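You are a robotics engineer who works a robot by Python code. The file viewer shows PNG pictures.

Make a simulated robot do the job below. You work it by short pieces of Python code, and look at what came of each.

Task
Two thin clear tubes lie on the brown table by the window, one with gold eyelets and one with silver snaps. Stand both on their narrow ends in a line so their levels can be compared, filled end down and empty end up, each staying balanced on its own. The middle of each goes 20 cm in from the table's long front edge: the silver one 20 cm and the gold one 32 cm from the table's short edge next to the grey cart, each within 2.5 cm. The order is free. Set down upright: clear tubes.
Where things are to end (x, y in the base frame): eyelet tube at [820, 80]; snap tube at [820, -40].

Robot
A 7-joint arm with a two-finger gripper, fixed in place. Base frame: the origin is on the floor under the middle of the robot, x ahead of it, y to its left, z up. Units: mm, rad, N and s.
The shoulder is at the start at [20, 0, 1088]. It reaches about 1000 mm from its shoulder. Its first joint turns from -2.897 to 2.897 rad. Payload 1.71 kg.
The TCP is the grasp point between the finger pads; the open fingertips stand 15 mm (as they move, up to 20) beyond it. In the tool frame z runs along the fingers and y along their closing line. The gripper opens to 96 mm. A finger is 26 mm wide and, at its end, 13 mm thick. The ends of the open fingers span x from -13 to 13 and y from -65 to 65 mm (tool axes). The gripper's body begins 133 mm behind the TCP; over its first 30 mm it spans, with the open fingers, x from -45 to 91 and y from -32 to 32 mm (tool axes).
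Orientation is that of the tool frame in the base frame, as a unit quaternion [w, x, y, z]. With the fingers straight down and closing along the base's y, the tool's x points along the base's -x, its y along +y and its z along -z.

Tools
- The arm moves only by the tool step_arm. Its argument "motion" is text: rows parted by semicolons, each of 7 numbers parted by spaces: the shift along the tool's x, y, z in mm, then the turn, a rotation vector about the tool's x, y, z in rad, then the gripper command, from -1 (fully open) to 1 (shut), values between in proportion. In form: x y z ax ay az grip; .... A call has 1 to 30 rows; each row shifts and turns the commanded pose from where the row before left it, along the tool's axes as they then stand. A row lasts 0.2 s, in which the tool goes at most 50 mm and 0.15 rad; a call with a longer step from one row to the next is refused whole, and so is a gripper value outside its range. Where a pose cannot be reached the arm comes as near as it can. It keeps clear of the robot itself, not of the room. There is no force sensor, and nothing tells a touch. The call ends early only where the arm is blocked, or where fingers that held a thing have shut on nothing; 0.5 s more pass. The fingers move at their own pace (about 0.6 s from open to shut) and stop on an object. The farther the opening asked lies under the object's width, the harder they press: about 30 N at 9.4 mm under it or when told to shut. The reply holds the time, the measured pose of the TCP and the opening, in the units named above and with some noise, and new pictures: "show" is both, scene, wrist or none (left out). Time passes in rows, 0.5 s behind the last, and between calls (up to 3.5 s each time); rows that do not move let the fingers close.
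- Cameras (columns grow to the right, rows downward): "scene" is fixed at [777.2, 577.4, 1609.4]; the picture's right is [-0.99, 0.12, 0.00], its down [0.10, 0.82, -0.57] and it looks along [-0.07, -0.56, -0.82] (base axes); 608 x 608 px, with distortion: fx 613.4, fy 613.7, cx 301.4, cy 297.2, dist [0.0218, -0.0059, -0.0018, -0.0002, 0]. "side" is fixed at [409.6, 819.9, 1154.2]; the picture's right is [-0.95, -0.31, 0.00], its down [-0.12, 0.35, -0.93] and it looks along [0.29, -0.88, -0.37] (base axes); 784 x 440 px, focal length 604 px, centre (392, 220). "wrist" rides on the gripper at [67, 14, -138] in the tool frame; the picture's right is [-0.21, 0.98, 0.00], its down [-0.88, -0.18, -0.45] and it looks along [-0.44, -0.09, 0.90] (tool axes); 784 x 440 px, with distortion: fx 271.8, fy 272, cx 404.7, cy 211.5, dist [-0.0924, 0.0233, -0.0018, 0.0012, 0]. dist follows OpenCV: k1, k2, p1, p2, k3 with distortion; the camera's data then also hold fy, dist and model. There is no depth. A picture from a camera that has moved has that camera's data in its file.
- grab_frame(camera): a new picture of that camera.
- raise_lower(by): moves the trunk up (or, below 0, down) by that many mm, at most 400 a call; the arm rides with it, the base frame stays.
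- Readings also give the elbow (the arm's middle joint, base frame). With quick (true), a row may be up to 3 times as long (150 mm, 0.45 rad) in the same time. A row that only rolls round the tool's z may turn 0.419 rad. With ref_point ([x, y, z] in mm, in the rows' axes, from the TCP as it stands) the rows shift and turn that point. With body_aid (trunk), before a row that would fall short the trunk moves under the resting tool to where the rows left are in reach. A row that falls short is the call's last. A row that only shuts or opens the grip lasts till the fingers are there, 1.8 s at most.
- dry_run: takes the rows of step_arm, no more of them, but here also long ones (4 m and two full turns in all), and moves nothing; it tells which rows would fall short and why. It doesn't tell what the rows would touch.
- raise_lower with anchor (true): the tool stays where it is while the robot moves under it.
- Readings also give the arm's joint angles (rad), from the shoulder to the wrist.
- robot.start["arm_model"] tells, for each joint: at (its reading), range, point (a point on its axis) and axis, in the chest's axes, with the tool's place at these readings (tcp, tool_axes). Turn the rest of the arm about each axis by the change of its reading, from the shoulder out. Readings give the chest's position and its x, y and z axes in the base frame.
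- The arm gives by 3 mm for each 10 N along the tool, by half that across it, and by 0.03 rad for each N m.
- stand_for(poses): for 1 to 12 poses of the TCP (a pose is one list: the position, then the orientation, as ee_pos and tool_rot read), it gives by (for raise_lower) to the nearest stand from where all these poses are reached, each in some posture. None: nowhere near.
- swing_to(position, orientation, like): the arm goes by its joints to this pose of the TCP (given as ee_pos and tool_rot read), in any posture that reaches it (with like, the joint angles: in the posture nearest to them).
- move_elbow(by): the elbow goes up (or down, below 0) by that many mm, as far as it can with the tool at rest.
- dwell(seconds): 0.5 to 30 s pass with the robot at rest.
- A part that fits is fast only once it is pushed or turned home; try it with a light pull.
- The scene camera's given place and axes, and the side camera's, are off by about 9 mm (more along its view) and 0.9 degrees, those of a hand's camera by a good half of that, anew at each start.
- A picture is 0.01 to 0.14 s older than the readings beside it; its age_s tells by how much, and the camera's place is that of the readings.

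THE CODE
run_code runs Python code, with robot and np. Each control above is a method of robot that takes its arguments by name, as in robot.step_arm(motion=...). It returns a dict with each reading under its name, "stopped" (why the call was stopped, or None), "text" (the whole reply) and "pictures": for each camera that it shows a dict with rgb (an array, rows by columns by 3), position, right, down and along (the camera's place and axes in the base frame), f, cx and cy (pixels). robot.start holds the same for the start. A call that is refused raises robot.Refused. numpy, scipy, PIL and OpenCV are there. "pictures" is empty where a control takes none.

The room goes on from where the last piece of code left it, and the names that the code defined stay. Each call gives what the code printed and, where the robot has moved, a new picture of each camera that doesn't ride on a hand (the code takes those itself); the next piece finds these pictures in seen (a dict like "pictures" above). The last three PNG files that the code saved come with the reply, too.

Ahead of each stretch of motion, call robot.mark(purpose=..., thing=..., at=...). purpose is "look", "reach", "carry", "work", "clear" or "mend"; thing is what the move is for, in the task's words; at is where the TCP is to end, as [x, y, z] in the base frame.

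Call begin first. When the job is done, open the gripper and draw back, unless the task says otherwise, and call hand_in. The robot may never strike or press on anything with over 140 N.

Request:
begin()

```text
The code runs in /workdir/runs/start0.
clock: 0.0
ee_pos: [554.4, -15.1, 925.5]
tool_rot: [-0.001, 0.001, 1.0, 0.001]
finger_gap: 96.1
joint angles: [-0.026, 0.574, -0.079, 1.787, 0.063, 0.766, -0.086]
elbow: [273.8, 3.6, 1404.6]
trunk travel left (down, up): [-167.0, 219.0]
chest position: [18.2, -0.1, 1087.2]
chest axes: [[0.9999, 0.0, -0.0167], [0.0, 1.0, 0.0], [0.0167, 0.0, 0.9999]]
at 0 s; pictures: scene, side
```

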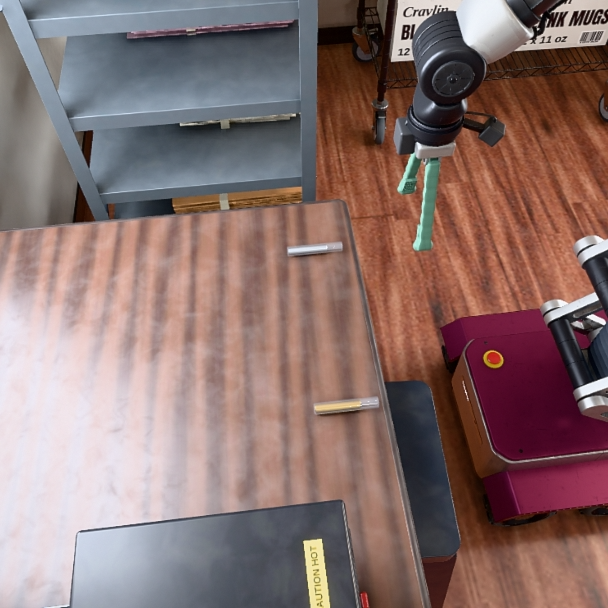

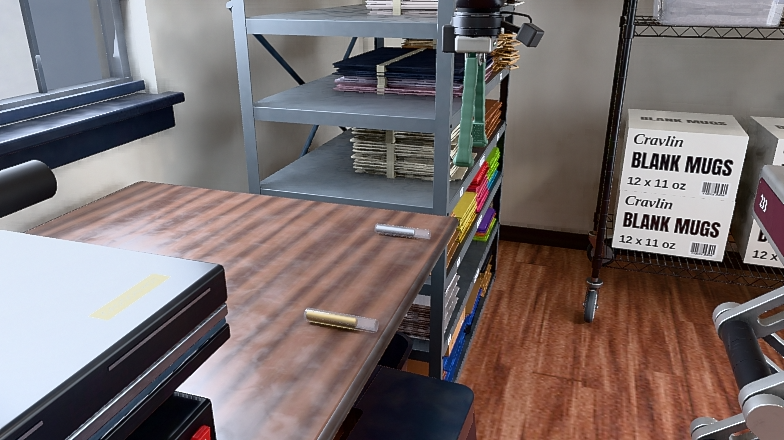

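```python
import numpy as np, cv2, json
from PIL import Image
s=robot.start
for k,v in s.items():
    if k not in('pictures',): print(k, v)
for n,p in s['pictures'].items():
    print(n,{k:(v if k!='rgb' else v.shape) for k,v in p.items()})
w=robot.grab_frame(camera='wrist')
print(w['text'])
print({k:(v if k!='rgb' else v.shape) for k,v in w['pictures']['wrist'].items()})
Image.fromarray(w['pictures']['wrist']['rgb']).save('w0.png')
def crop(p,box,sc,name):
    im=Image.fromarray(p['rgb']).crop(box); im=im.resize((im.width*sc,im.height*sc),Image.BICUBIC); im.save(name)
crop(s['pictures']['scene'],(260,190,420,440),5,'a.png')
crop(s['pictures']['side'],(280,200,480,350),6,'b.png')
```

```text
stopped None
text clock: 0.0
ee_pos: [554.4, -15.1, 925.5]
tool_rot: [-0.001, 0.001, 1.0, 0.001]
finger_gap: 96.1
joint angles: [-0.026, 0.574, -0.079, 1.787, 0.063, 0.766, -0.086]
elbow: [273.8, 3.6, 1404.6]
trunk travel left (down, up): [-167.0, 219.0]
chest position: [18.2, -0.1, 1087.2]
chest axes: [[0.9999, 0.0, -0.0167], [0.0, 1.0, 0.0], [0.0167, 0.0, 0.9999]]
clock 0.0
ee_pos [554.4, -15.1, 925.5]
tool_rot [-0.001, 0.001, 1.0, 0.001]
finger_gap 96.1
joint angles [-0.026, 0.574, -0.079, 1.787, 0.063, 0.766, -0.086]
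elbow [273.8, 3.6, 1404.6]
trunk travel left (down, up) [-167.0, 219.0]
chest position [18.2, -0.1, 1087.2]
chest axes [[0.9999, 0.0, -0.0167], [0.0, 1.0, 0.0], [0.0167, 0.0, 0.9999]]
arm_model {'at': [-0.0267, 0.57491, -0.07924, 1.78687, 0.06318, 0.7669, -0.08465], 'range': [[-2.86234, 2.86234], [-1.46608, 2.05949], [-2.56563, 2.56563], [0.03491, 2.56563], [-2.86234, 2.86234], [-2.00713, 2.00713], [-3.00197, 3.00197]], 'point': [[4.7, 0.0, -168.9], [1.9, 0.0, 0.5], [65.8, 1.7, 102.9], [247.7, 3.6, 321.6], [351.7, -2.6, 273.8], [515.6, -16.0, 113.8], [517.8, -16.0, 43.8]], 'axis': [[0.0167, 0.0, -0.9999], [-0.0268, 0.9996, -0.0004], [0.5295, 0.0145, 0.8482], [0.0405, 0.9983, -0.0424], [0.7141, -0.0586, -0.6975], [0.0845, 0.9964, 0.0028], [0.032, 0.0001, -0.9995]], 'slides': [False, False, False, False, False, False, False], 'tcp': [523.8, -16.0, -143.1], 'tool_axes': [[-0.9995, 0.0, -0.032], [-0.0001, 1.0, 0.0001], [0.032, 0.0001, -0.9995]]}
scene {'position': array([ 777.2,  577.4, 1609.4]), 'right': array([-0.9933,  0.1154,  0.    ]), 'down': array([ 0.0951,  0.8189, -0.566 ]), 'along': array([-0.0653, -0.5622, -0.8244]), 'f': 613.4, 'cx': 301.4, 'cy': 297.2, 'fy': 613.7, 'dist': array([ 0.0218, -0.0059, -0.0018, -0.0002,  0.    ]), 'model': 'radial', 'age_s': 0.107, 'rgb': (608, 608, 3)}
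wrist {'position': array([ 488.3,   -1.6, 1065.7]), 'right': array([ 2.051e-01,  9.788e-01, -1.000e-04]), 'down': array([ 0.8764, -0.1837,  0.4452]), 'along': array([ 0.4357, -0.0914, -0.8955]), 'f': 271.8, 'cx': 404.7, 'cy': 211.5, 'fy': 272.0, 'dist': array([-0.0924,  0.0233, -0.0018,  0.0012,  0.    ]), 'model': 'radial', 'age_s': 0.032, 'rgb': (440, 784, 3)}
side {'position': array([ 409.6,  819.9, 1154.2]), 'right': array([-0.9498, -0.3129,  0.    ]), 'down': array([-0.116 ,  0.3522, -0.9287]), 'along': array([ 0.2906, -0.8821, -0.3708]), 'f': 604.4, 'cx': 392.0, 'cy': 220.0, 'age_s': 0.083, 'rgb': (440, 784, 3)}
taken
{'position': array([ 488.3,   -1.6, 1065.7]), 'right': array([ 2.051e-01,  9.788e-01, -1.000e-04]), 'down': array([ 0.8764, -0.1837,  0.4452]), 'along': array([ 0.4357, -0.0914, -0.8955]), 'f': 271.8, 'cx': 404.7, 'cy': 211.5, 'fy': 272.0, 'dist': array([-0.0924,  0.0233, -0.0018,  0.0012,  0.    ]), 'model': 'radial', 'age_s': 0.032, 'rgb': (440, 784, 3)}
at 0 s; pictures: w0.png, a.png, b.png
```

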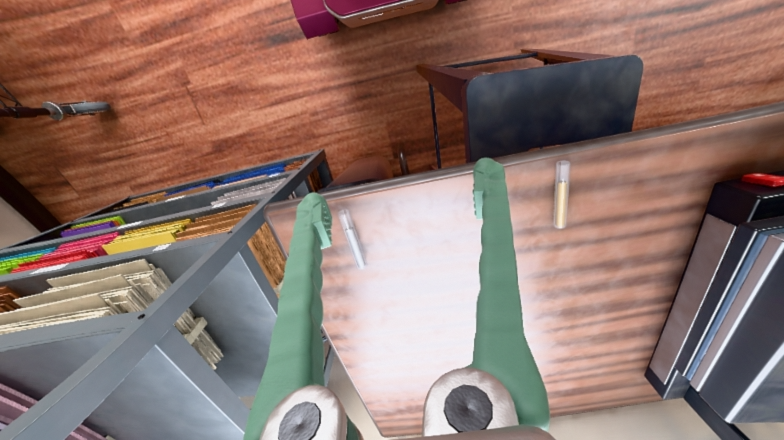

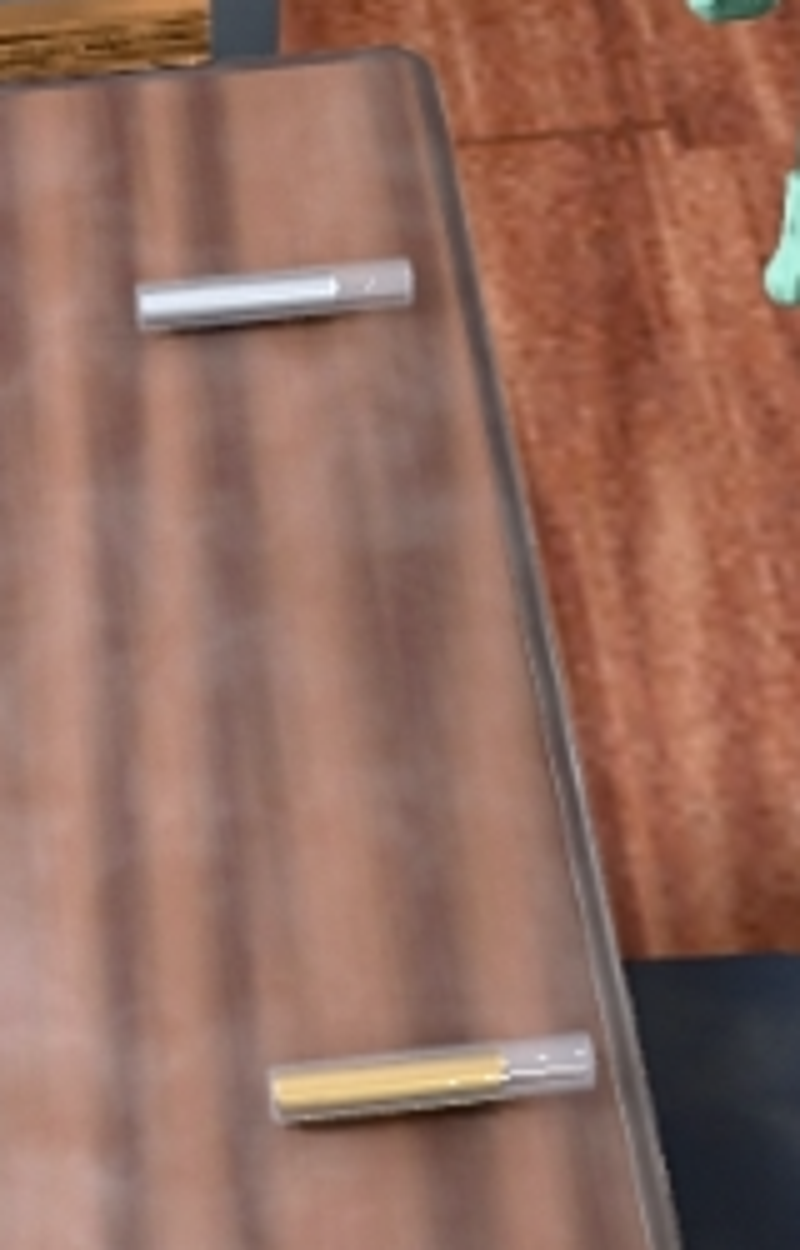

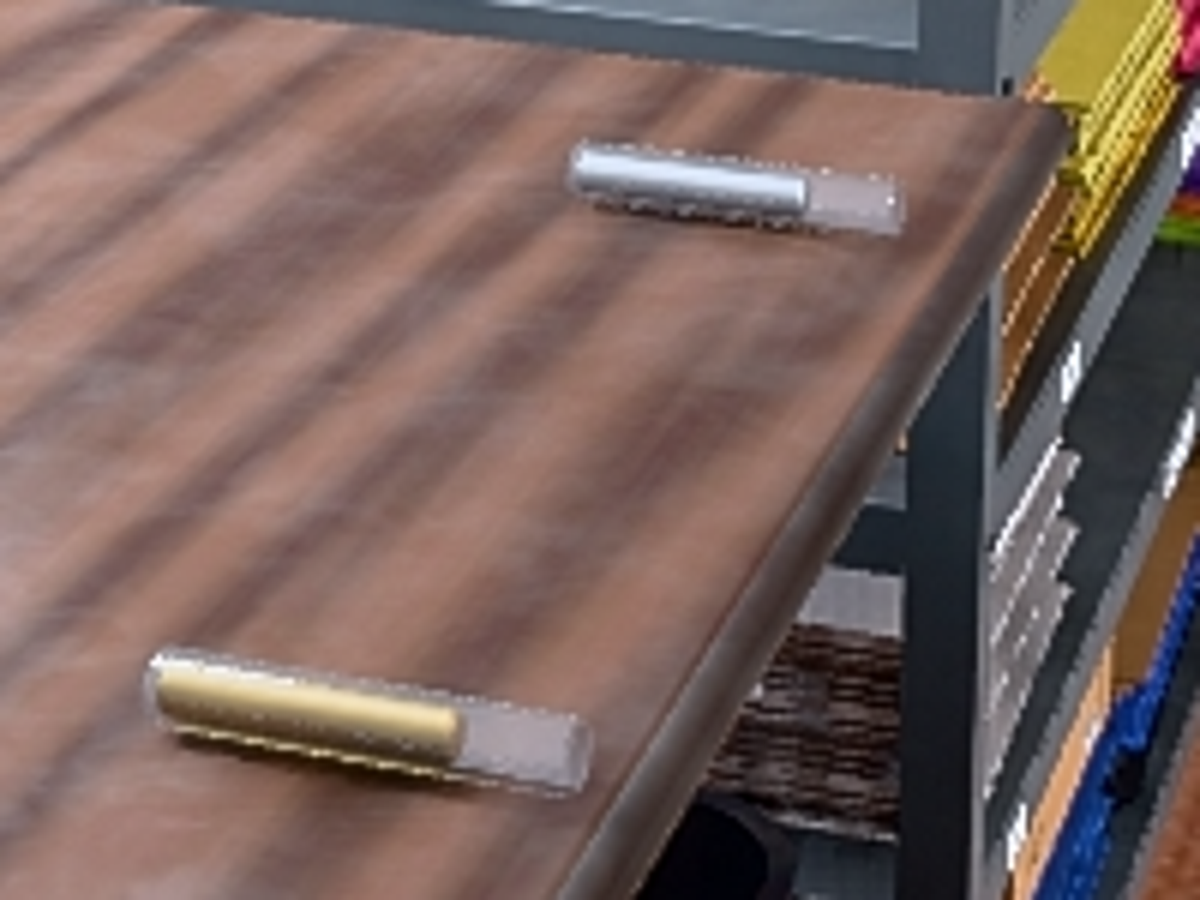

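```python
from scipy.spatial.transform import Rotation as Rot
P0=dict(s['pictures']); P0['wrist']=w['pictures']['wrist']
def K(p): return np.array([[p['f'],0,p['cx']],[0,p.get('fy',p['f']),p['cy']],[0,0,1.]])
def D(p): return np.array(p.get('dist',np.zeros(5)),float)
def Rc(p): return np.array([p['right'],p['down'],p['along']],float)
def ray(p,uv):
    n=cv2.undistortPoints(np.array([[uv]],float),K(p),D(p))[0,0]
    d=Rc(p).T@np.array([n[0],n[1],1]); return np.array(p['position'],float),d/np.linalg.norm(d)
def proj(p,X):
    X=np.atleast_2d(np.array(X,float)); c=(X-p['position'])@Rc(p).T
    return cv2.projectPoints(c,np.zeros(3),np.zeros(3),K(p),D(p))[0][:,0]
def tri(obs):
    A=np.zeros((3,3));b=np.zeros(3)
    for p,uv in obs:
        o,d=ray(p,uv);M=np.eye(3)-np.outer(d,d);A+=M;b+=M@o
    X=np.linalg.solve(A,b)
    return X.round(1),[ (proj(p,X)[0]-uv).round(1) for p,uv in obs]
def onz(p,uv,z):
    o,d=ray(p,uv);return o+d*(z-o[2])/d[2]
crop(P0['wrist'],(250,140,610,300),4,'c.png')
sc=lambda u,v:(260+u/5-.5,190+v/5-.5)
sd=lambda u,v:(280+u/6-.5,200+v/6-.5)
pts={'s_full':(sc(138,307),sd(573,170)),'s_lvl':(sc(336,290),sd(806,196)),'s_empty':(sc(413,282),sd(900,205)),
'g_full':(sc(272,1097),sd(152,690)),'g_lvl':(sc(504,1072),sd(458,737)),'g_empty':(sc(594,1061),sd(585,756)),'corner':(sc(425,50),sd(1065,105))}
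for k,(a,b) in pts.items(): print(k,tri([(P0['scene'],a),(P0['side'],b)]))
```

```text
s_full (array([732.3, -96.7, 757.3]), [array([-4.5,  4.4]), array([ 5.6, -3. ])])
s_lvl (array([662. , -95.3, 759. ]), [array([-4.5,  4.2]), array([ 5.6, -3.1])])
s_empty (array([634.5, -95.1, 760. ]), [array([-4.5,  4.2]), array([ 5.6, -3.1])])
g_full (array([721.4, 206.1, 755.7]), [array([-4.1,  4.7]), array([ 6.5, -3.2])])
g_lvl (array([651.3, 206.2, 757.3]), [array([-4. ,  4.3]), array([ 6.3, -3.2])])
g_empty (array([623.7, 205.5, 757.5]), [array([-3.9,  4.1]), array([ 6.1, -3.2])])
corner (array([ 612.2, -213.9,  749.3]), [array([-4.8,  4.3]), array([ 5.7, -3.3])])
at 0 s; pictures: c.png
```

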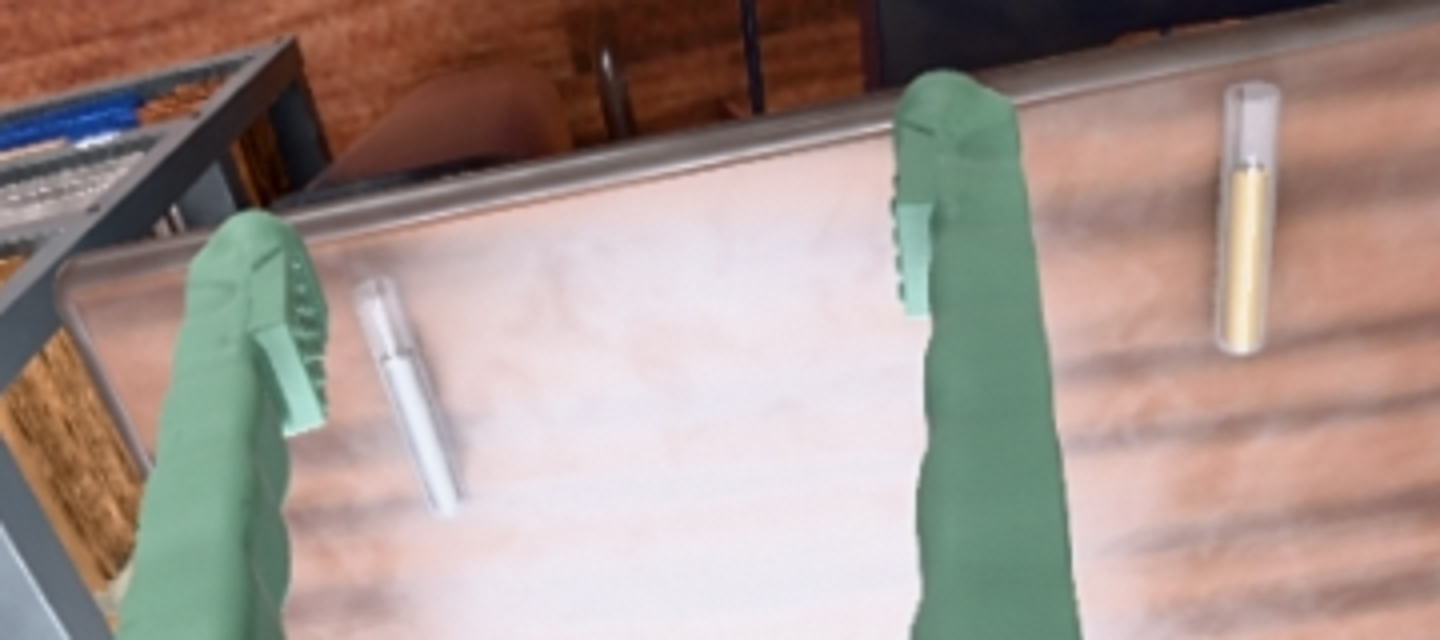

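```python
wr=lambda u,v:(250+u/4-.5,140+v/4-.5)
wp={'s_full':wr(446,514),'s_lvl':wr(396,357),'s_empty':wr(374,284),'g_full':wr(1240,349),'g_lvl':wr(1249,168),'g_empty':wr(1253,90),'corner':wr(60,268)}
for k,(a,b) in pts.items():
    print(k,tri([(P0['scene'],a),(P0['side'],b),(P0['wrist'],wp[k])]))
    print('   sc+wr',tri([(P0['scene'],a),(P0['wrist'],wp[k])]),'\n   sd+wr',tri([(P0['side'],b),(P0['wrist'],wp[k])]))
def q2R(q): return Rot.from_quat([q[1],q[2],q[3],q[0]]).as_matrix()
def R2q(R):
    q=Rot.from_matrix(R).as_quat(); return [q[3],q[0],q[1],q[2]]
def cropm(p,box,sc,name,X=None):
    im=Image.fromarray(p['rgb']).crop(box); im=np.array(im.resize((im.width*sc,im.height*sc),Image.BICUBIC))
    if X is not None:
        for u,v in proj(p,X): cv2.circle(im,(int(round((u+.5-box[0])*sc)),int(round((v+.5-box[1])*sc))),3,(255,0,0),-1)
    Image.fromarray(im).save(name)
R0=q2R(s['tool_rot']);p0=np.array(s['ee_pos'])
T=[[0,0,0],[0,48,15],[0,-48,15],[0,65,15],[0,-65,15],[0,0,-133],[67,14,-138]]
X=p0+np.array(T)@R0.T
cropm(P0['scene'],(380,100,520,270),6,'a.png',X)
cropm(P0['side'],(420,0,560,180),6,'b.png',X)
cropm(P0['wrist'],(250,140,610,300),4,'c.png',X[:5])
```

```text
s_full (array([ 732.1, -114.8,  743. ]), [array([-5.2,  1.5]), array([9.2, 0.8]), array([3.3, 3.9])])
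   sc+wr (array([ 722.8, -116.8,  744.1]), [array([-0.1, -0.2]), array([ 0.2, -0.3])]) 
   sd+wr (array([ 743.9, -123. ,  733. ]), [array([4.5, 3.5]), array([1.2, 6.5])])
s_lvl (array([ 660.2, -111.3,  746.9]), [array([-4.9,  1.4]), array([9. , 0.1]), array([3.6, 3.9])])
   sc+wr (array([ 651.6, -112.8,  749. ]), [array([-0.3, -0.4]), array([ 0.4, -0.5])]) 
   sd+wr (array([ 669.4, -118.5,  737.7]), [array([5. , 2.8]), array([1.7, 6.8])])
s_empty (array([ 631.9, -110. ,  748.7]), [array([-4.6,  1.5]), array([ 9.1, -0.1]), array([3.6, 4.5])])
   sc+wr (array([ 623.6, -111.7,  750.3]), [array([-0.2, -0.2]), array([ 0.2, -0.3])]) 
   sd+wr (array([ 639.6, -116.2,  740.2]), [array([5.5, 2.6]), array([2.1, 7.4])])
g_full (array([724.9, 187.1, 734.2]), [array([-8. , -0.7]), array([11. ,  3.5]), array([6. , 1.9])])
   sc+wr (array([717.2, 183.4, 729.6]), [array([-3.4, -2.2]), array([ 2.3, -3.7])]) 
   sd+wr (array([734.7, 184. , 729.2]), [array([5.5, 4.4]), array([1.8, 6.2])])
g_lvl (array([652.8, 186.3, 735.3]), [array([-8.2, -1.5]), array([11. ,  3.7]), array([6.7, 1.6])])
   sc+wr (array([645.3, 183.6, 729.3]), [array([-4., -2.]), array([ 2.6, -4.7])]) 
   sd+wr (array([661.1, 182.1, 731.2]), [array([6.2, 3.7]), array([1.8, 6.8])])
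g_empty (array([624.5, 185.8, 736. ]), [array([-8.2, -1.7]), array([10.5,  3.5]), array([6.8, 1.1])])
   sc+wr (array([617.4, 183.5, 729.9]), [array([-4.3, -1.9]), array([ 2.8, -5.2])]) 
   sd+wr (array([632.2, 181.3, 732.3]), [array([6. , 3.2]), array([1.6, 6.6])])
corner (array([ 608.2, -220.2,  743.3]), [array([-3.4,  4. ]), array([ 8.3, -1.1]), array([1.3, 6.1])])
   sc+wr (array([ 600.1, -219.8,  747.8]), [array([0.9, 2.1]), array([-2.5,  2.3])]) 
   sd+wr (array([ 613.9, -224.8,  734.7]), [array([5.6, 1.9]), array([2.8, 7.5])])
at 0 s; pictures: a.png, b.png, c.png
```

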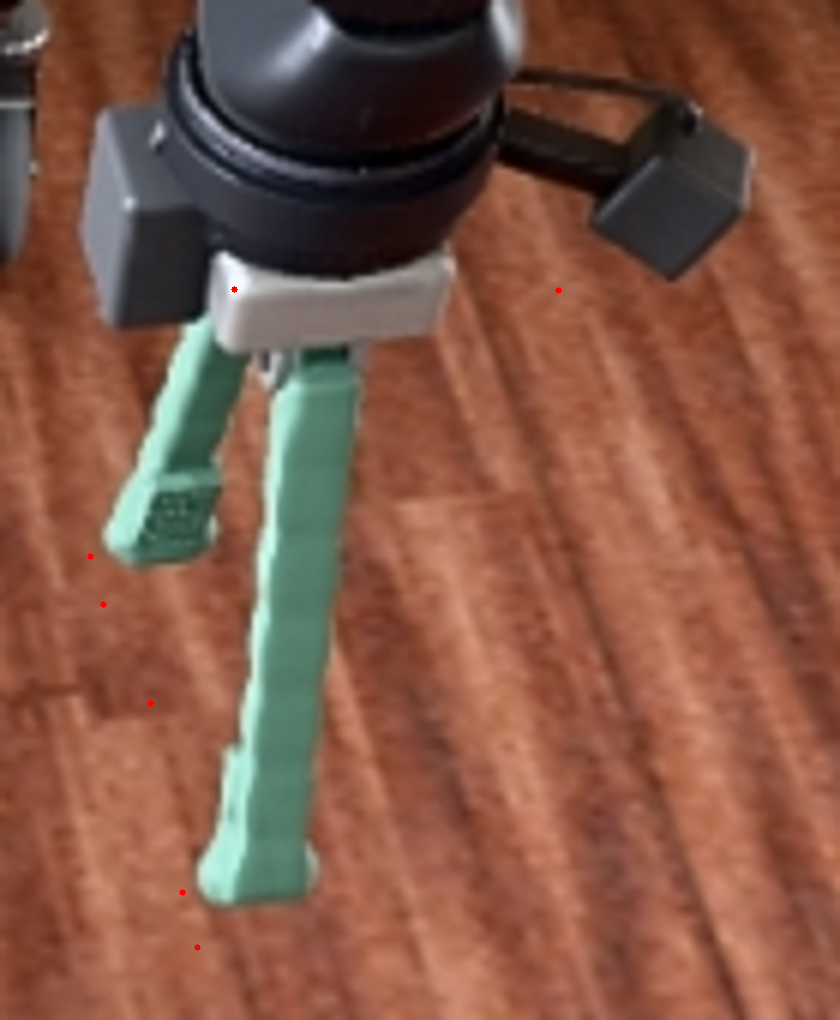

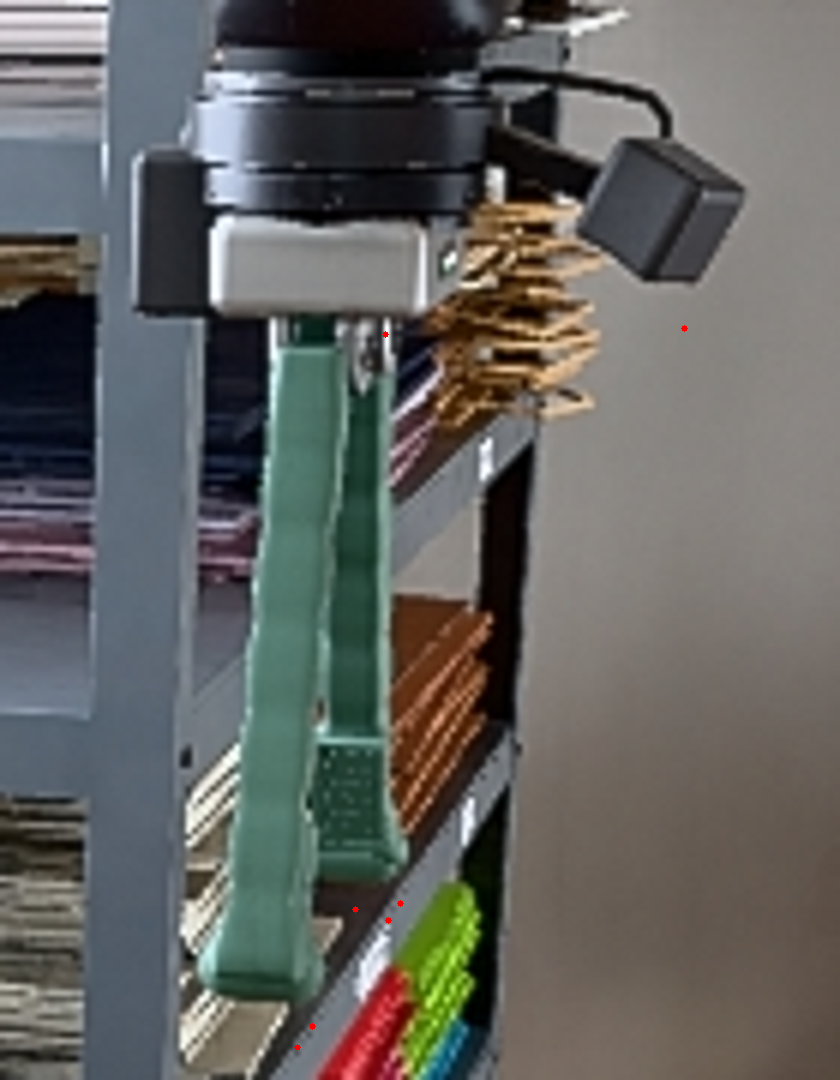

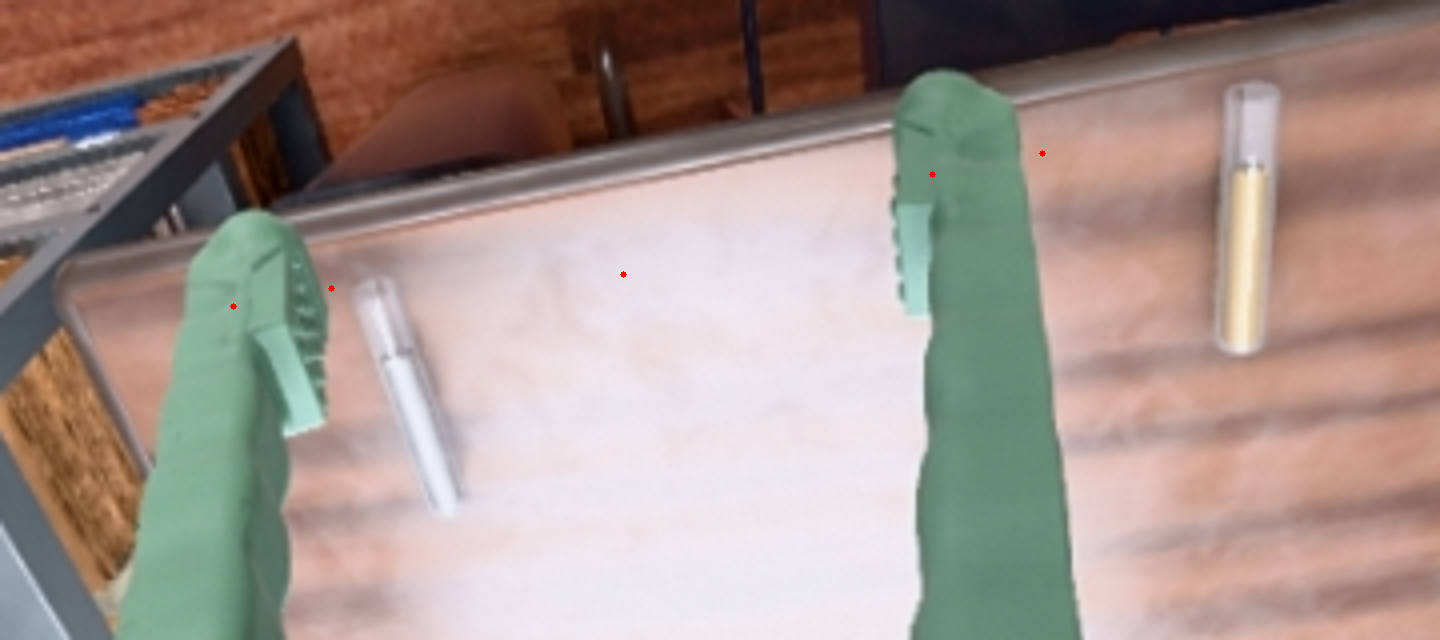

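```python
def grab(cam,n=4):
    fr=[robot.grab_frame(camera=cam)['pictures'][cam] for _ in range(n)]
    p=dict(fr[-1]); p['rgb']=np.mean([f['rgb'].astype(float) for f in fr],0).round().astype(np.uint8)
    for k in('position','right','down','along'): p[k]=np.mean([f[k] for f in fr],0)
    if cam=='wrist': print(np.std([f['position'] for f in fr],0),p['position'])
    return p
F={}
F[0]={c:grab(c) for c in('scene','side','wrist')}
crop(F[0]['scene'],(0,0,608,608),2,'a.png')
crop(F[0]['side'],(0,0,784,440),2,'b.png')
crop(F[0]['wrist'],(0,0,784,440),2,'c.png')
print(R0.T@(F[0]['wrist']['position']-p0), Rc(F[0]['wrist'])@R0)
print(robot.grab_frame(camera='side').keys())
```

```text
[0. 0. 0.] [ 488.3   -1.6 1065.7]
[  66.40738808   13.64773296 -140.04034488] [[-0.20314374  0.97920649  0.00164976]
 [-0.87587224 -0.18105521 -0.44731703]
 [-0.43767366 -0.09231657  0.89444291]]
dict_keys(['stopped', 'text', 'taken', 'pictures'])
at 0 s; pictures: a.png, b.png, c.png
```

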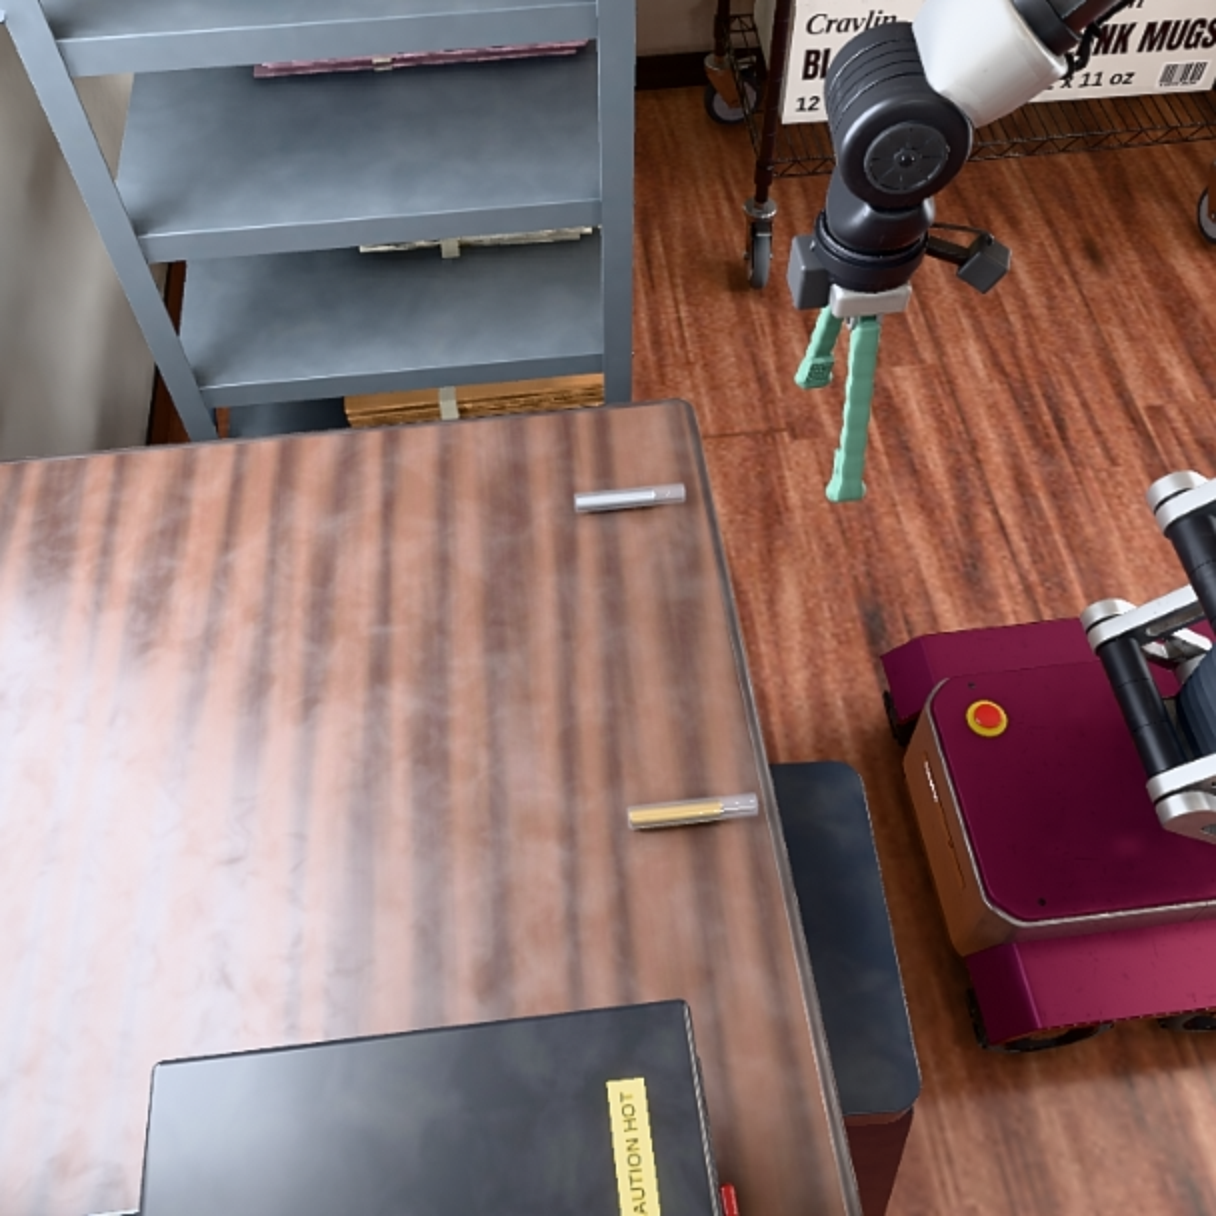

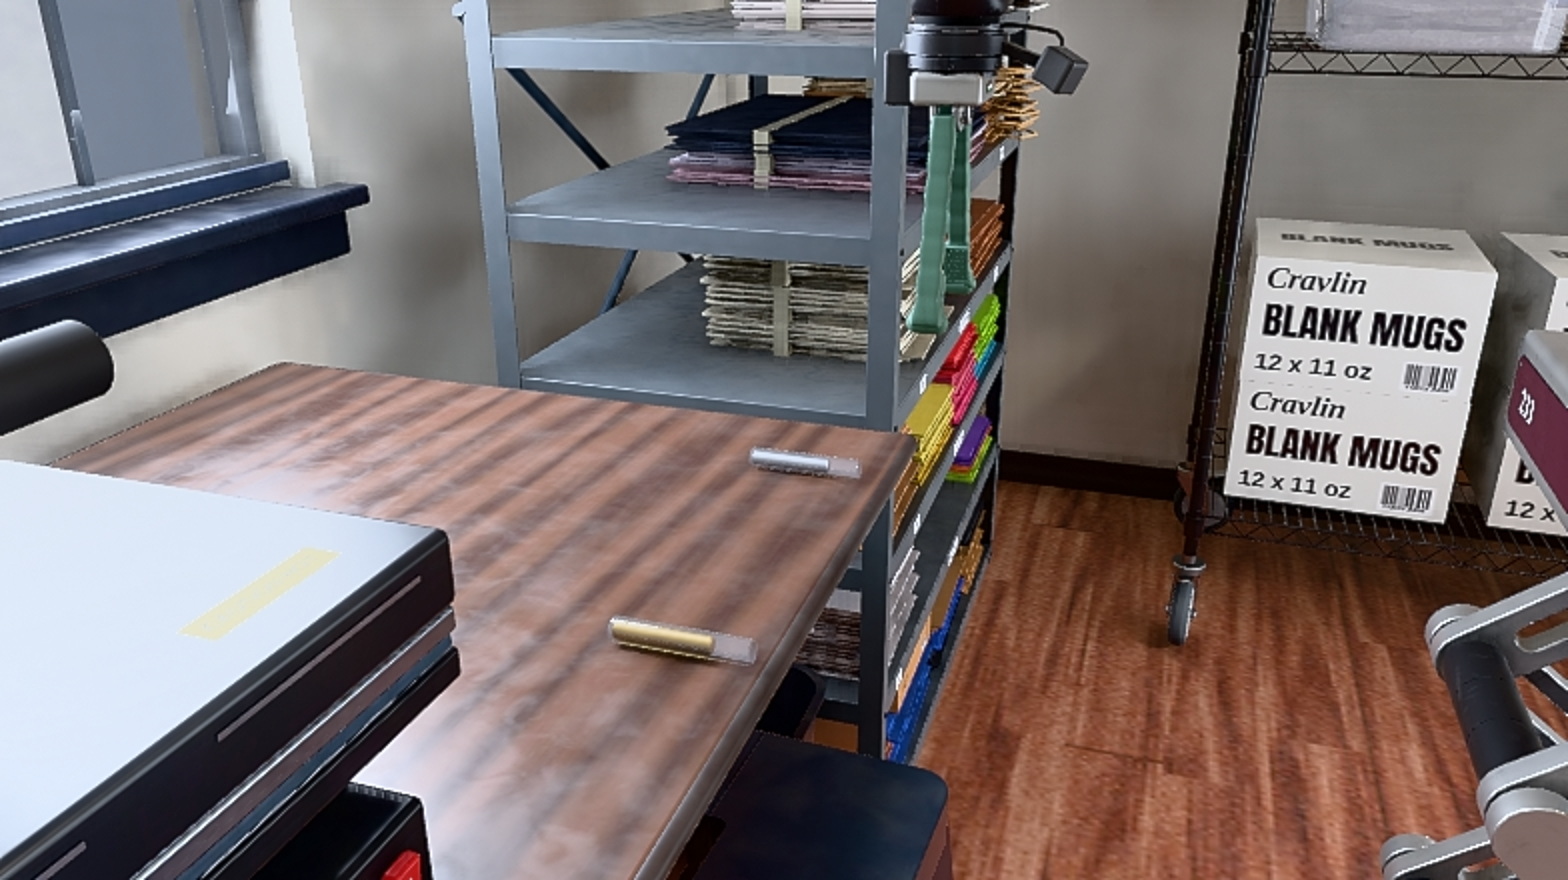

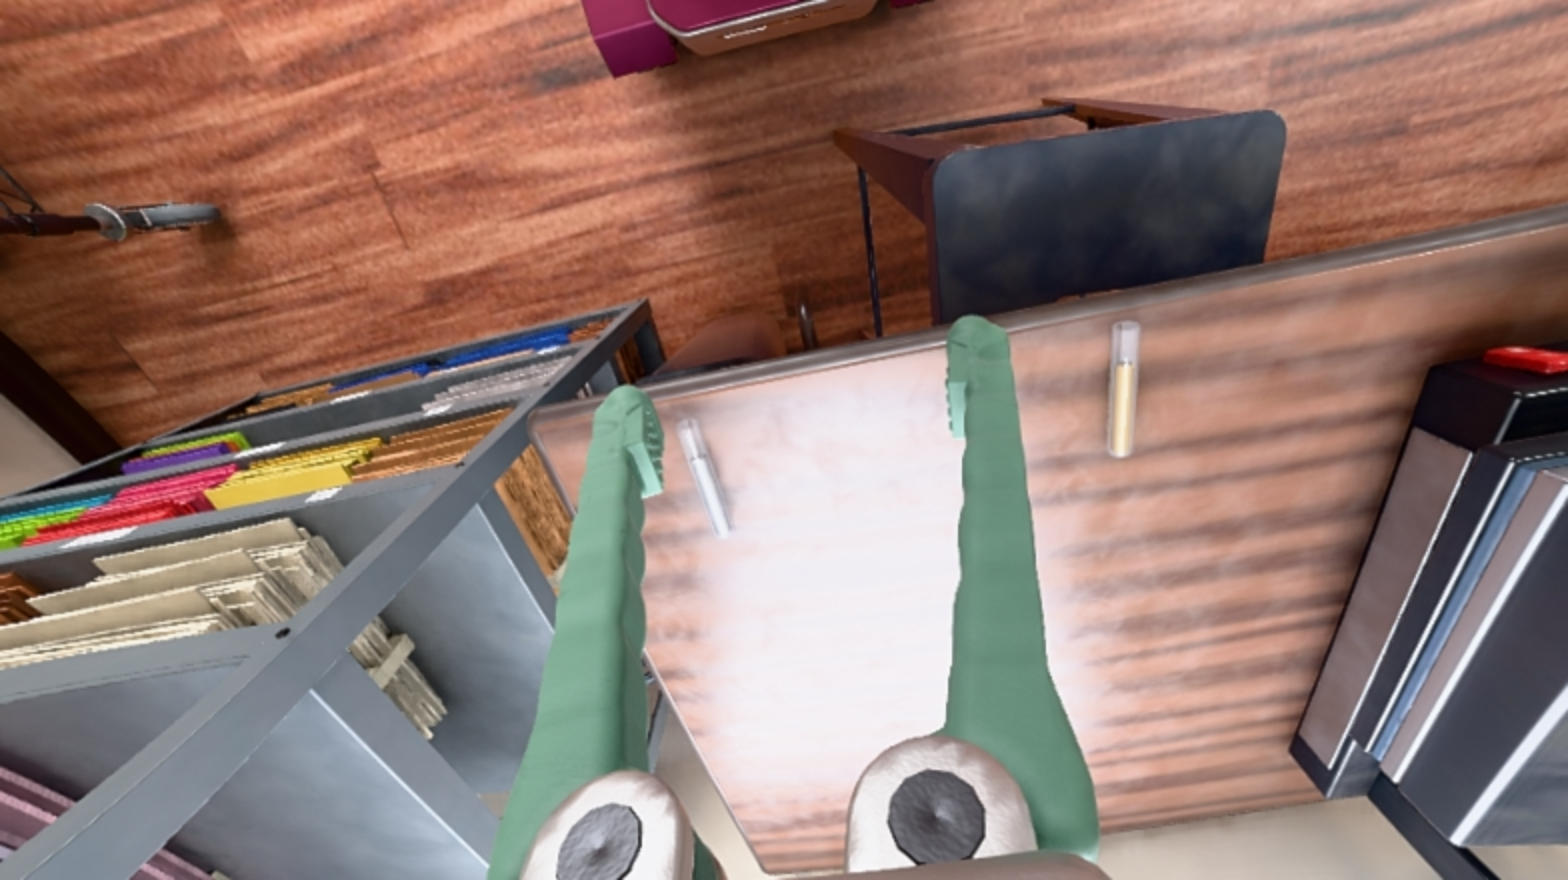

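```python
from scipy.optimize import least_squares
POSE={0:(p0,R0)}
h=lambda u,v:(u/2-.5,v/2-.5)
OBS=[] # frame,cam,name,uv,sigma
for k,(a,b) in pts.items():
    if k=='corner': continue
    OBS+=[(0,'scene',k,a,.5),(0,'side',k,b,.6),(0,'wrist',k,wp[k],.6)]
OBS+=[(0,'scene','shA',h(598,198),1),(0,'side','shA',h(866,416),1),(0,'wrist','shA',h(477,503),1)]
OBS+=[(0,'scene','shB',h(139,237),1),(0,'side','shB',h(521,376),1)]
OBS+=[(0,'scene','shC',h(57,40),1),(0,'side','shC',h(508,212),1)]
OBS+=[(0,'side','shD',h(870,239),1),(0,'wrist','shD',h(312,689),1)]
OBS+=[(0,'scene','labA',h(606,1080),1),(0,'side','labA',h(305,547),1),(0,'scene','labB',h(643,1077),1),(0,'side','labB',h(340,554),1)]
OBS+=[(0,'scene','cast',h(760,208),1.5),(0,'side','cast',h(1189,566),1.5),(0,'wrist','cast',h(104,222),1.5)]
c6=lambda x0,y0,u,v,s=6:(x0+u/s-.5,y0+v/s-.5)
TOBS=[(0,'scene',(0,63,12),c6(380,100,260,903),1.2),(0,'scene',(0,-53,15),c6(380,100,158,562),1.2),
      (0,'side',(0,62,13),c6(420,0,257,996),1.2),(0,'side',(0,-53,15),c6(420,0,355,880),1.2)]
LOBS=[] # table edge points: frame,cam,'front'/'short',uv
def adj(p,cam,f,x):
    q=dict(p); R=Rc(p)
    q['position']=p['position']+R.T@x[:3]
    R2=Rot.from_rotvec(x[3:]/1000).as_matrix()@R
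    q['right'],q['down'],q['along']=R2
    return q
CI={'scene':0,'side':6,'wrist':12}
def BA(verbose=True):
    global CX,PT
    names=sorted({o[2] for o in OBS})
    x0=np.zeros(18+3*len(names))
    for i,n in enumerate(names): x0[18+3*i:21+3*i]=tri([(F[o[0]][o[1]],o[3]) for o in OBS if o[2]==n])[0]
    def res(x):
        r=[]
        for c,i in CI.items():
            k=.58 if c=='wrist' else 1
            r+=list(x[i:i+3]/(np.array([5,5,9])*k))+list(x[i+3:i+6]/(11*k))
        pt={n:x[18+3*i:21+3*i] for i,n in enumerate(names)}
        C={}
        def cam(f,c):
            if (f,c) not in C: C[f,c]=adj(F[f][c],c,f,x[CI[c]:CI[c]+6])
            return C[f,c]
        for f,c,n,uv,sg in OBS: r+=list((proj(cam(f,c),pt[n])[0]-uv)/sg)
        for f,c,t,uv,sg in TOBS: r+=list((proj(cam(f,c),POSE[f][0]+POSE[f][1]@np.array(t))[0]-uv)/sg)
        zs=np.array([pt[n][2] for n in names if n[:2] in('s_','g_')]); r+=list((zs-zs.mean())/.3)
        r+=[(pt['shA'][2]-pt['shB'][2])/1,(pt['shC'][2]-pt['shD'][2])/1]
        return np.array(r)
    o=least_squares(res,x0,loss='soft_l1',f_scale=2)
    sd_=np.sqrt(np.diag(np.linalg.inv(o.jac.T@o.jac)))
    CX=o.x[:18];PT={n:o.x[18+3*i:21+3*i] for i,n in enumerate(names)}
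    if verbose:
        print('cost',o.cost); print(CX.reshape(3,6).round(1))
        for i,n in enumerate(names): print(n,PT[n].round(1),sd_[18+3*i:21+3*i].round(1))
        r=o.fun[18:]
        for i,ob in enumerate(OBS+TOBS):
            if abs(r[2*i:2*i+2]).max()>1.8: print('  res',ob[:3],(r[2*i:2*i+2]*ob[4]).round(1))
def cam(f,c): return adj(F[f][c],c,f,CX[CI[c]:CI[c]+6])
BA()
zt=PT['s_full'][2]-9
for c,l in {'scene':[(0,463),(300,435),(660,401),(700,440),(770,770),(858,1200)],'side':[(290,363),(600,400),(890,432)],'wrist':[(560,405),(800,355),(1200,277),(1500,218),(570,515),(700,760)]}.items():
    for uv in l: print(c,uv,onz(cam(0,c),h(*uv),zt-4).round())
print(tri([(cam(0,'scene'),h(686,1001)),(cam(0,'side'),h(443,531))]))
```

```text
cost 299.9893671118394
[[ -8.9  -3.7   4.4  13.3   4.3  17.2]
 [  3.1  20.8   6.8 -17.4  -6.7 -24.4]
 [ 12.7   2.9 -19.2   8.5  -7.8   1.5]]
cast [  319.5 -1186.    167.7] [ 7.6 31.2 20.4]
g_empty [626.3 199.9 743.4] [2.  2.9 2.9]
g_full [725.8 201.  743.5] [2.4 3.  3. ]
g_lvl [654.3 200.3 743.4] [2.  2.9 2.9]
labA [763.7 418.2 899.4] [2.9 3.7 2.9]
labB [743.9 419.2 899.1] [2.7 3.6 2.8]
s_empty [ 637.6 -105.9  743.4] [1.7 3.7 2.9]
s_full [ 738.1 -107.6  743.4] [2.2 3.9 3. ]
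s_lvl [ 666.3 -106.2  743.4] [1.8 3.8 2.9]
shA [ 692.8 -343.7  702.1] [ 2.9 11.1  5.5]
shB [1180.7 -535.9  701.9] [ 7.5 14.1  5.6]
shC [1203.8 -592.5  898.3] [ 7.5 15.1  4.2]
shD [ 684.4 -316.9  898.6] [4.5 9.3 4.1]
  res (0, 'scene', 's_full') [ 0.2 -1.8]
  res (0, 'side', 's_full') [-1.2  0.7]
  res (0, 'scene', 's_empty') [ 1.  -0.2]
  res (0, 'wrist', 's_empty') [0.  1.2]
  res (0, 'scene', 'g_full') [-0.9 -0. ]
  res (0, 'side', 'g_lvl') [ 1.4 -0.3]
  res (0, 'side', 'g_empty') [ 1.4 -0.6]
  res (0, 'scene', 'shA') [ 1.1 71.1]
  res (0, 'wrist', 'shA') [-7.2  1.3]
  res (0, 'scene', 'shB') [-1.5  2.7]
  res (0, 'side', 'shB') [  7.6 -18.1]
  res (0, 'side', 'shC') [  9.6 -15.5]
  res (0, 'side', 'shD') [-2.  -0.5]
scene (0, 463) [1259. -208.  730.]
scene (300, 435) [ 988. -218.  730.]
scene (660, 401) [ 646. -229.  730.]
scene (700, 440) [ 615. -177.  730.]
scene (770, 770) [609. 165. 730.]
scene (858, 1200) [605. 472. 730.]
side (290, 363) [1365. -290.  730.]
side (600, 400) [ 953. -256.  730.]
side (890, 432) [ 641. -236.  730.]
wrist (560, 405) [ 609. -198.  730.]
wrist (800, 355) [608. -18. 730.]
wrist (1200, 277) [607. 257. 730.]
wrist (1500, 218) [606. 458. 730.]
wrist (570, 515) [ 703. -230.  730.]
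wrist (700, 760) [1053. -229.  730.]
(array([715.3, 380.8, 896.8]), [array([-0.2,  0.3]), array([ 0.4, -0.2])])
at 0 s; pictures: none, as the robot has not moved
```

```python
for a in [(598,198),(603,357),(139,237),(57,40),(198,388)]:
    for b in [(866,416),(870,239),(875,50),(521,376),(508,212),(493,38)]:
        X,e=tri([(F[0]['scene'],h(*a)),(F[0]['side'],h(*b))])
        if abs(np.array(e)).max()<15: print(a,b,X,e)
OBS=[o for o in OBS if not o[2].startswith('sh')]
OBS+=[(0,'scene','shA',h(603,357),1.5),(0,'side','shA',h(866,416),1),(0,'wrist','shA',h(477,503),1)]
OBS+=[(0,'scene','shB',h(198,388),1),(0,'side','shB',h(521,376),1)]
OBS+=[(0,'scene','shC',h(139,237),1),(0,'side','shC',h(508,212),1)]
OBS+=[(0,'scene','shD',h(598,198),1),(0,'side','shD',h(870,239),1),(0,'wrist','shD',h(312,689),1)]
BA()
zt=PT['s_full'][2]-9
EDG={'scene':[(0,463),(300,435),(660,401),(700,440),(770,770),(858,1200)],'side':[(290,363),(600,400),(890,432)],'wrist':[(560,405),(800,355),(1200,277),(1500,218),(570,515),(700,760)]}
for c,l in EDG.items():
    for uv in l: print(c,uv,onz(cam(0,c),h(*uv),zt-4).round())
print(tri([(cam(0,'scene'),h(686,1001)),(cam(0,'side'),h(443,531))]))
```

```text
(598, 198) (870, 239) [ 686.9 -317.2  906.3] [array([-4.8,  4.5]), array([ 5. , -3.1])]
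(603, 357) (866, 416) [ 683.4 -304.   726.7] [array([-3.9,  3.6]), array([ 4.5, -2.5])]
(603, 357) (870, 239) [ 674.  -128.2  929.1] [array([ 13.8, -10. ]), array([-14.9,   6.7])]
(139, 237) (508, 212) [1081.6 -308.6  908.1] [array([-3.9,  3.9]), array([ 4.1, -1.9])]
(139, 237) (493, 38) [ 988.  -104.9 1087.1] [array([10.3, -8.5]), array([-9.8,  3.5])]
(57, 40) (493, 38) [1086.8 -315.6 1082.8] [array([-4.2,  4.2]), array([ 3.9, -1.9])]
(198, 388) (521, 376) [1081.9 -308.3  725.1] [array([-3.6,  3.7]), array([ 4.1, -1.9])]
(198, 388) (508, 212) [ 991.6 -112.8  940.5] [array([ 8.3, -7.1]), array([-8.7,  3. ])]
cost 15.37065947967135
[[ -2.5  -0.4   7.2   5.7  13.   -5.1]
 [  4.1   4.2  -2.6   5.9  -6.4  -0.9]
 [  2.6   2.8 -10.9   3.5  -4.4  -2.1]]
cast [  302.3 -1254.2   118. ] [ 7.3 30.9 20.6]
g_empty [628.3 190.3 731.4] [1.7 2.3 2.4]
g_full [729.4 191.1 731.3] [2.1 2.5 2.4]
g_lvl [656.9 190.7 731.3] [1.7 2.4 2.4]
labA [769.7 413.9 894.4] [2.5 3.5 2.5]
labB [749.5 415.  894.6] [2.4 3.4 2.4]
s_empty [ 638.  -118.9  731.4] [1.5 2.9 2.4]
s_full [ 739.6 -120.6  731.3] [2.  3.  2.4]
s_lvl [ 666.9 -119.3  731.4] [1.6 2.9 2.4]
shA [ 689.2 -338.8  695. ] [2.7 5.7 4.1]
shB [1101.3 -343.2  694.9] [5.5 7.2 4.2]
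shC [1098.8 -342.5  884.5] [5.1 6.6 2.8]
shD [ 691.1 -340.5  884.5] [2.4 5.3 2.7]
scene (0, 463) [1272. -244.  718.]
scene (300, 435) [ 992. -245.  718.]
scene (660, 401) [ 644. -246.  718.]
scene (700, 440) [ 613. -192.  718.]
scene (770, 770) [612. 157. 718.]
scene (858, 1200) [613. 467. 718.]
side (290, 363) [1334. -242.  718.]
side (600, 400) [ 948. -240.  718.]
side (890, 432) [ 641. -246.  718.]
wrist (560, 405) [ 609. -211.  718.]
wrist (800, 355) [609. -30. 718.]
wrist (1200, 277) [609. 248. 718.]
wrist (1500, 218) [609. 451. 718.]
wrist (570, 515) [ 704. -245.  718.]
wrist (700, 760) [1054. -244.  718.]
(array([719.8, 376.6, 893. ]), [array([-0.2,  0.3]), array([ 0.4, -0.2])])
at 0 s; pictures: none, as the robot has not moved
```

```python
Ry=lambda d:Rot.from_euler('y',d,degrees=True).as_matrix()
Rz=lambda d:Rot.from_euler('z',d,degrees=True).as_matrix()
Rdown=np.diag([-1.,1,-1])
def Rt(lean,yaw=0,roll=0): return Rz(yaw)@Ry(-lean)@Rdown@Rz(roll)
def rows(start,poses):
    p,R=start;out=[]
    for p2,R2,g in poses:
        d=R.T@(np.array(p2,float)-p); a=Rot.from_matrix(R.T@R2).as_rotvec()
        out.append(' '.join(['%.2f'%v for v in d]+['%.5f'%v for v in a]+['%.4f'%g])); p,R=np.array(p2,float),R2
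    return '; '.join(out)
AM=s['arm_model'];Cp=np.array(s['chest position']);Ca=np.array(s['chest axes'])
def fk(q):
    Rr=np.eye(3);t=np.zeros(3);J=[]
    for i in range(7):
        a=np.array(AM['axis'][i]);pp=np.array(AM['point'][i]);J.append(Cp+Ca.T@(Rr@pp+t))
        Ri=Rot.from_rotvec(a*(q[i]-AM['at'][i])).as_matrix()
        t=t+Rr@(pp-Ri@pp);Rr=Rr@Ri
    return Cp+Ca.T@(Rr@np.array(AM['tcp'])+t),Ca.T@Rr@np.array(AM['tool_axes']).T,J
print(fk(s['joint angles'])[:2])
def ik(p,R,q):
    q=np.array(q,float)
    def e(q):
        a,b,_=fk(q);return np.r_[(p-a)/300,Rot.from_matrix(R@b.T).as_rotvec()]
    for _ in range(60):
        e0=e(q)
        if np.linalg.norm(e0)<1e-4:break
        J=np.array([(e0-e(q+1e-5*np.eye(7)[i]))/1e-5 for i in range(7)]).T
        d=J.T@np.linalg.solve(J@J.T+1e-3*np.eye(6),e0);q+=d*min(1,.2/abs(d).max())
    return q,np.linalg.norm(e0)
a=35
for sg in(1,-1):
    W=[([655,-120,800],Rt(a),0),([685,-120,745],Rt(a),0),([690,-110,820],Rt(a,0,sg*10),0),([750,-80,850],Rt(45,0,sg*90),0),([803,-42,820],Rt(90-a,0,sg*179),0),([803,-42,775],Rt(90-a,0,sg*179),0),
       ([740,-42,840],Rt(90-a,0,sg*179),0),([645,190,800],Rt(a,0,sg*179),0),([675,190,745],Rt(a,0,sg*179),0),([680,180,820],Rt(a,0,sg*170),0),([750,130,850],Rt(45,0,sg*90),0),([803,78,820],Rt(90-a),0),([803,78,775],Rt(90-a),0),([720,78,860],Rt(90-a),0)]
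    print(sg,robot.dry_run(motion=rows((p0,R0),W))['text'])
    q=s['joint angles']
    for p,R,g in W:
        q,e=ik(np.array(p,float),R,q);print(p,q.round(2),round(e,3))
crop(F[0]['side'],(446,110,496,175),14,'a.png');crop(F[0]['wrist'],(285,185,345,260),12,'b.png');crop(F[0]['scene'],(390,165,430,205),18,'c.png')
```

```text
(array([539.85438837, -16.3861885 , 935.80391703]), array([[-9.99907147e-01, -1.07046969e-03,  1.69676580e-02],
       [-9.72928444e-04,  9.99999436e-01,  5.08388014e-05],
       [-1.69676994e-02,  3.58329789e-05, -9.99907625e-01]]))
1 every row is in reach
[655, -120, 800] [ 0.43  0.92  0.25  1.86  0.06 -0.2  -0.4 ] 0.0
[685, -120, 745] [ 0.39  1.07  0.23  1.7   0.06 -0.2  -0.4 ] 0.0
[690, -110, 820] [ 0.37  0.91  0.23  1.75  0.19 -0.1  -0.3 ] 0.0
[750, -80, 850] [ 0.55  1.03  0.62  1.67  0.74 -0.34  0.35] 0.0
[803, -42, 820] [ 0.75  1.61  1.29  1.54  0.56 -0.78  1.33] 0.0
[803, -42, 775] [ 0.74  1.69  1.26  1.49  0.47 -0.76  1.36] 0.0
[740, -42, 840] [ 0.87  1.58  1.31  1.81  0.51 -0.92  1.4 ] 0.0
[645, 190, 800] [ 0.42  1.58  1.37  1.81  0.89 -1.31  1.53] 0.0
[675, 190, 745] [ 0.38  1.66  1.31  1.66  0.83 -1.22  1.48] 0.0
[680, 180, 820] [ 0.41  1.51  1.36  1.71  0.97 -1.23  1.29] 0.0
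[750, 130, 850] [ 0.39  1.27  1.05  1.63  0.94 -0.88  0.07] 0.0
[803, 78, 820] [ 0.22  1.19  0.57  1.53  0.55 -0.61 -0.9 ] 0.0
[803, 78, 775] [ 0.22  1.28  0.57  1.48  0.47 -0.64 -0.87] 0.0
[720, 78, 860] [ 0.31  1.03  0.64  1.88  0.5  -0.78 -0.8 ] 0.0
-1 every row is in reach
[655, -120, 800] [ 0.43  0.92  0.25  1.86  0.06 -0.2  -0.4 ] 0.0
[685, -120, 745] [ 0.39  1.07  0.23  1.7   0.06 -0.2  -0.4 ] 0.0
[690, -110, 820] [ 0.35  0.91  0.2   1.75  0.02 -0.1  -0.47] 0.0
[750, -80, 850] [ 0.09  0.93 -0.08  1.67 -0.56 -0.28 -1.08] 0.0
[803, -42, 820] [-0.42  1.28 -0.81  1.54 -0.54 -0.67 -1.97] 0.0
[803, -42, 775] [-0.41  1.38 -0.8   1.49 -0.46 -0.69 -2.  ] 0.0
[740, -42, 840] [-0.51  1.21 -0.86  1.81 -0.49 -0.81 -2.05] 0.0
[645, 190, 800] [-0.76  1.   -0.54  1.81 -0.72 -0.19 -1.8 ] 0.0
[675, 190, 745] [-0.71  1.15 -0.51  1.66 -0.71 -0.2  -1.78] 0.0
[680, 180, 820] [-0.6   0.95 -0.38  1.71 -0.77 -0.07 -1.73] 0.0
[750, 130, 850] [-0.45  0.97 -0.33  1.63 -0.09 -0.18 -1.11] 0.0
[803, 78, 820] [-0.02  1.1   0.17  1.53  0.38 -0.48 -0.41] 0.0
[803, 78, 775] [-0.01  1.19  0.19  1.48  0.34 -0.52 -0.4 ] 0.0
[720, 78, 860] [ 0.01  0.91  0.23  1.88  0.35 -0.65 -0.36] 0.0
at 0 s; pictures: scene, side, a.png, b.png, c.png
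```

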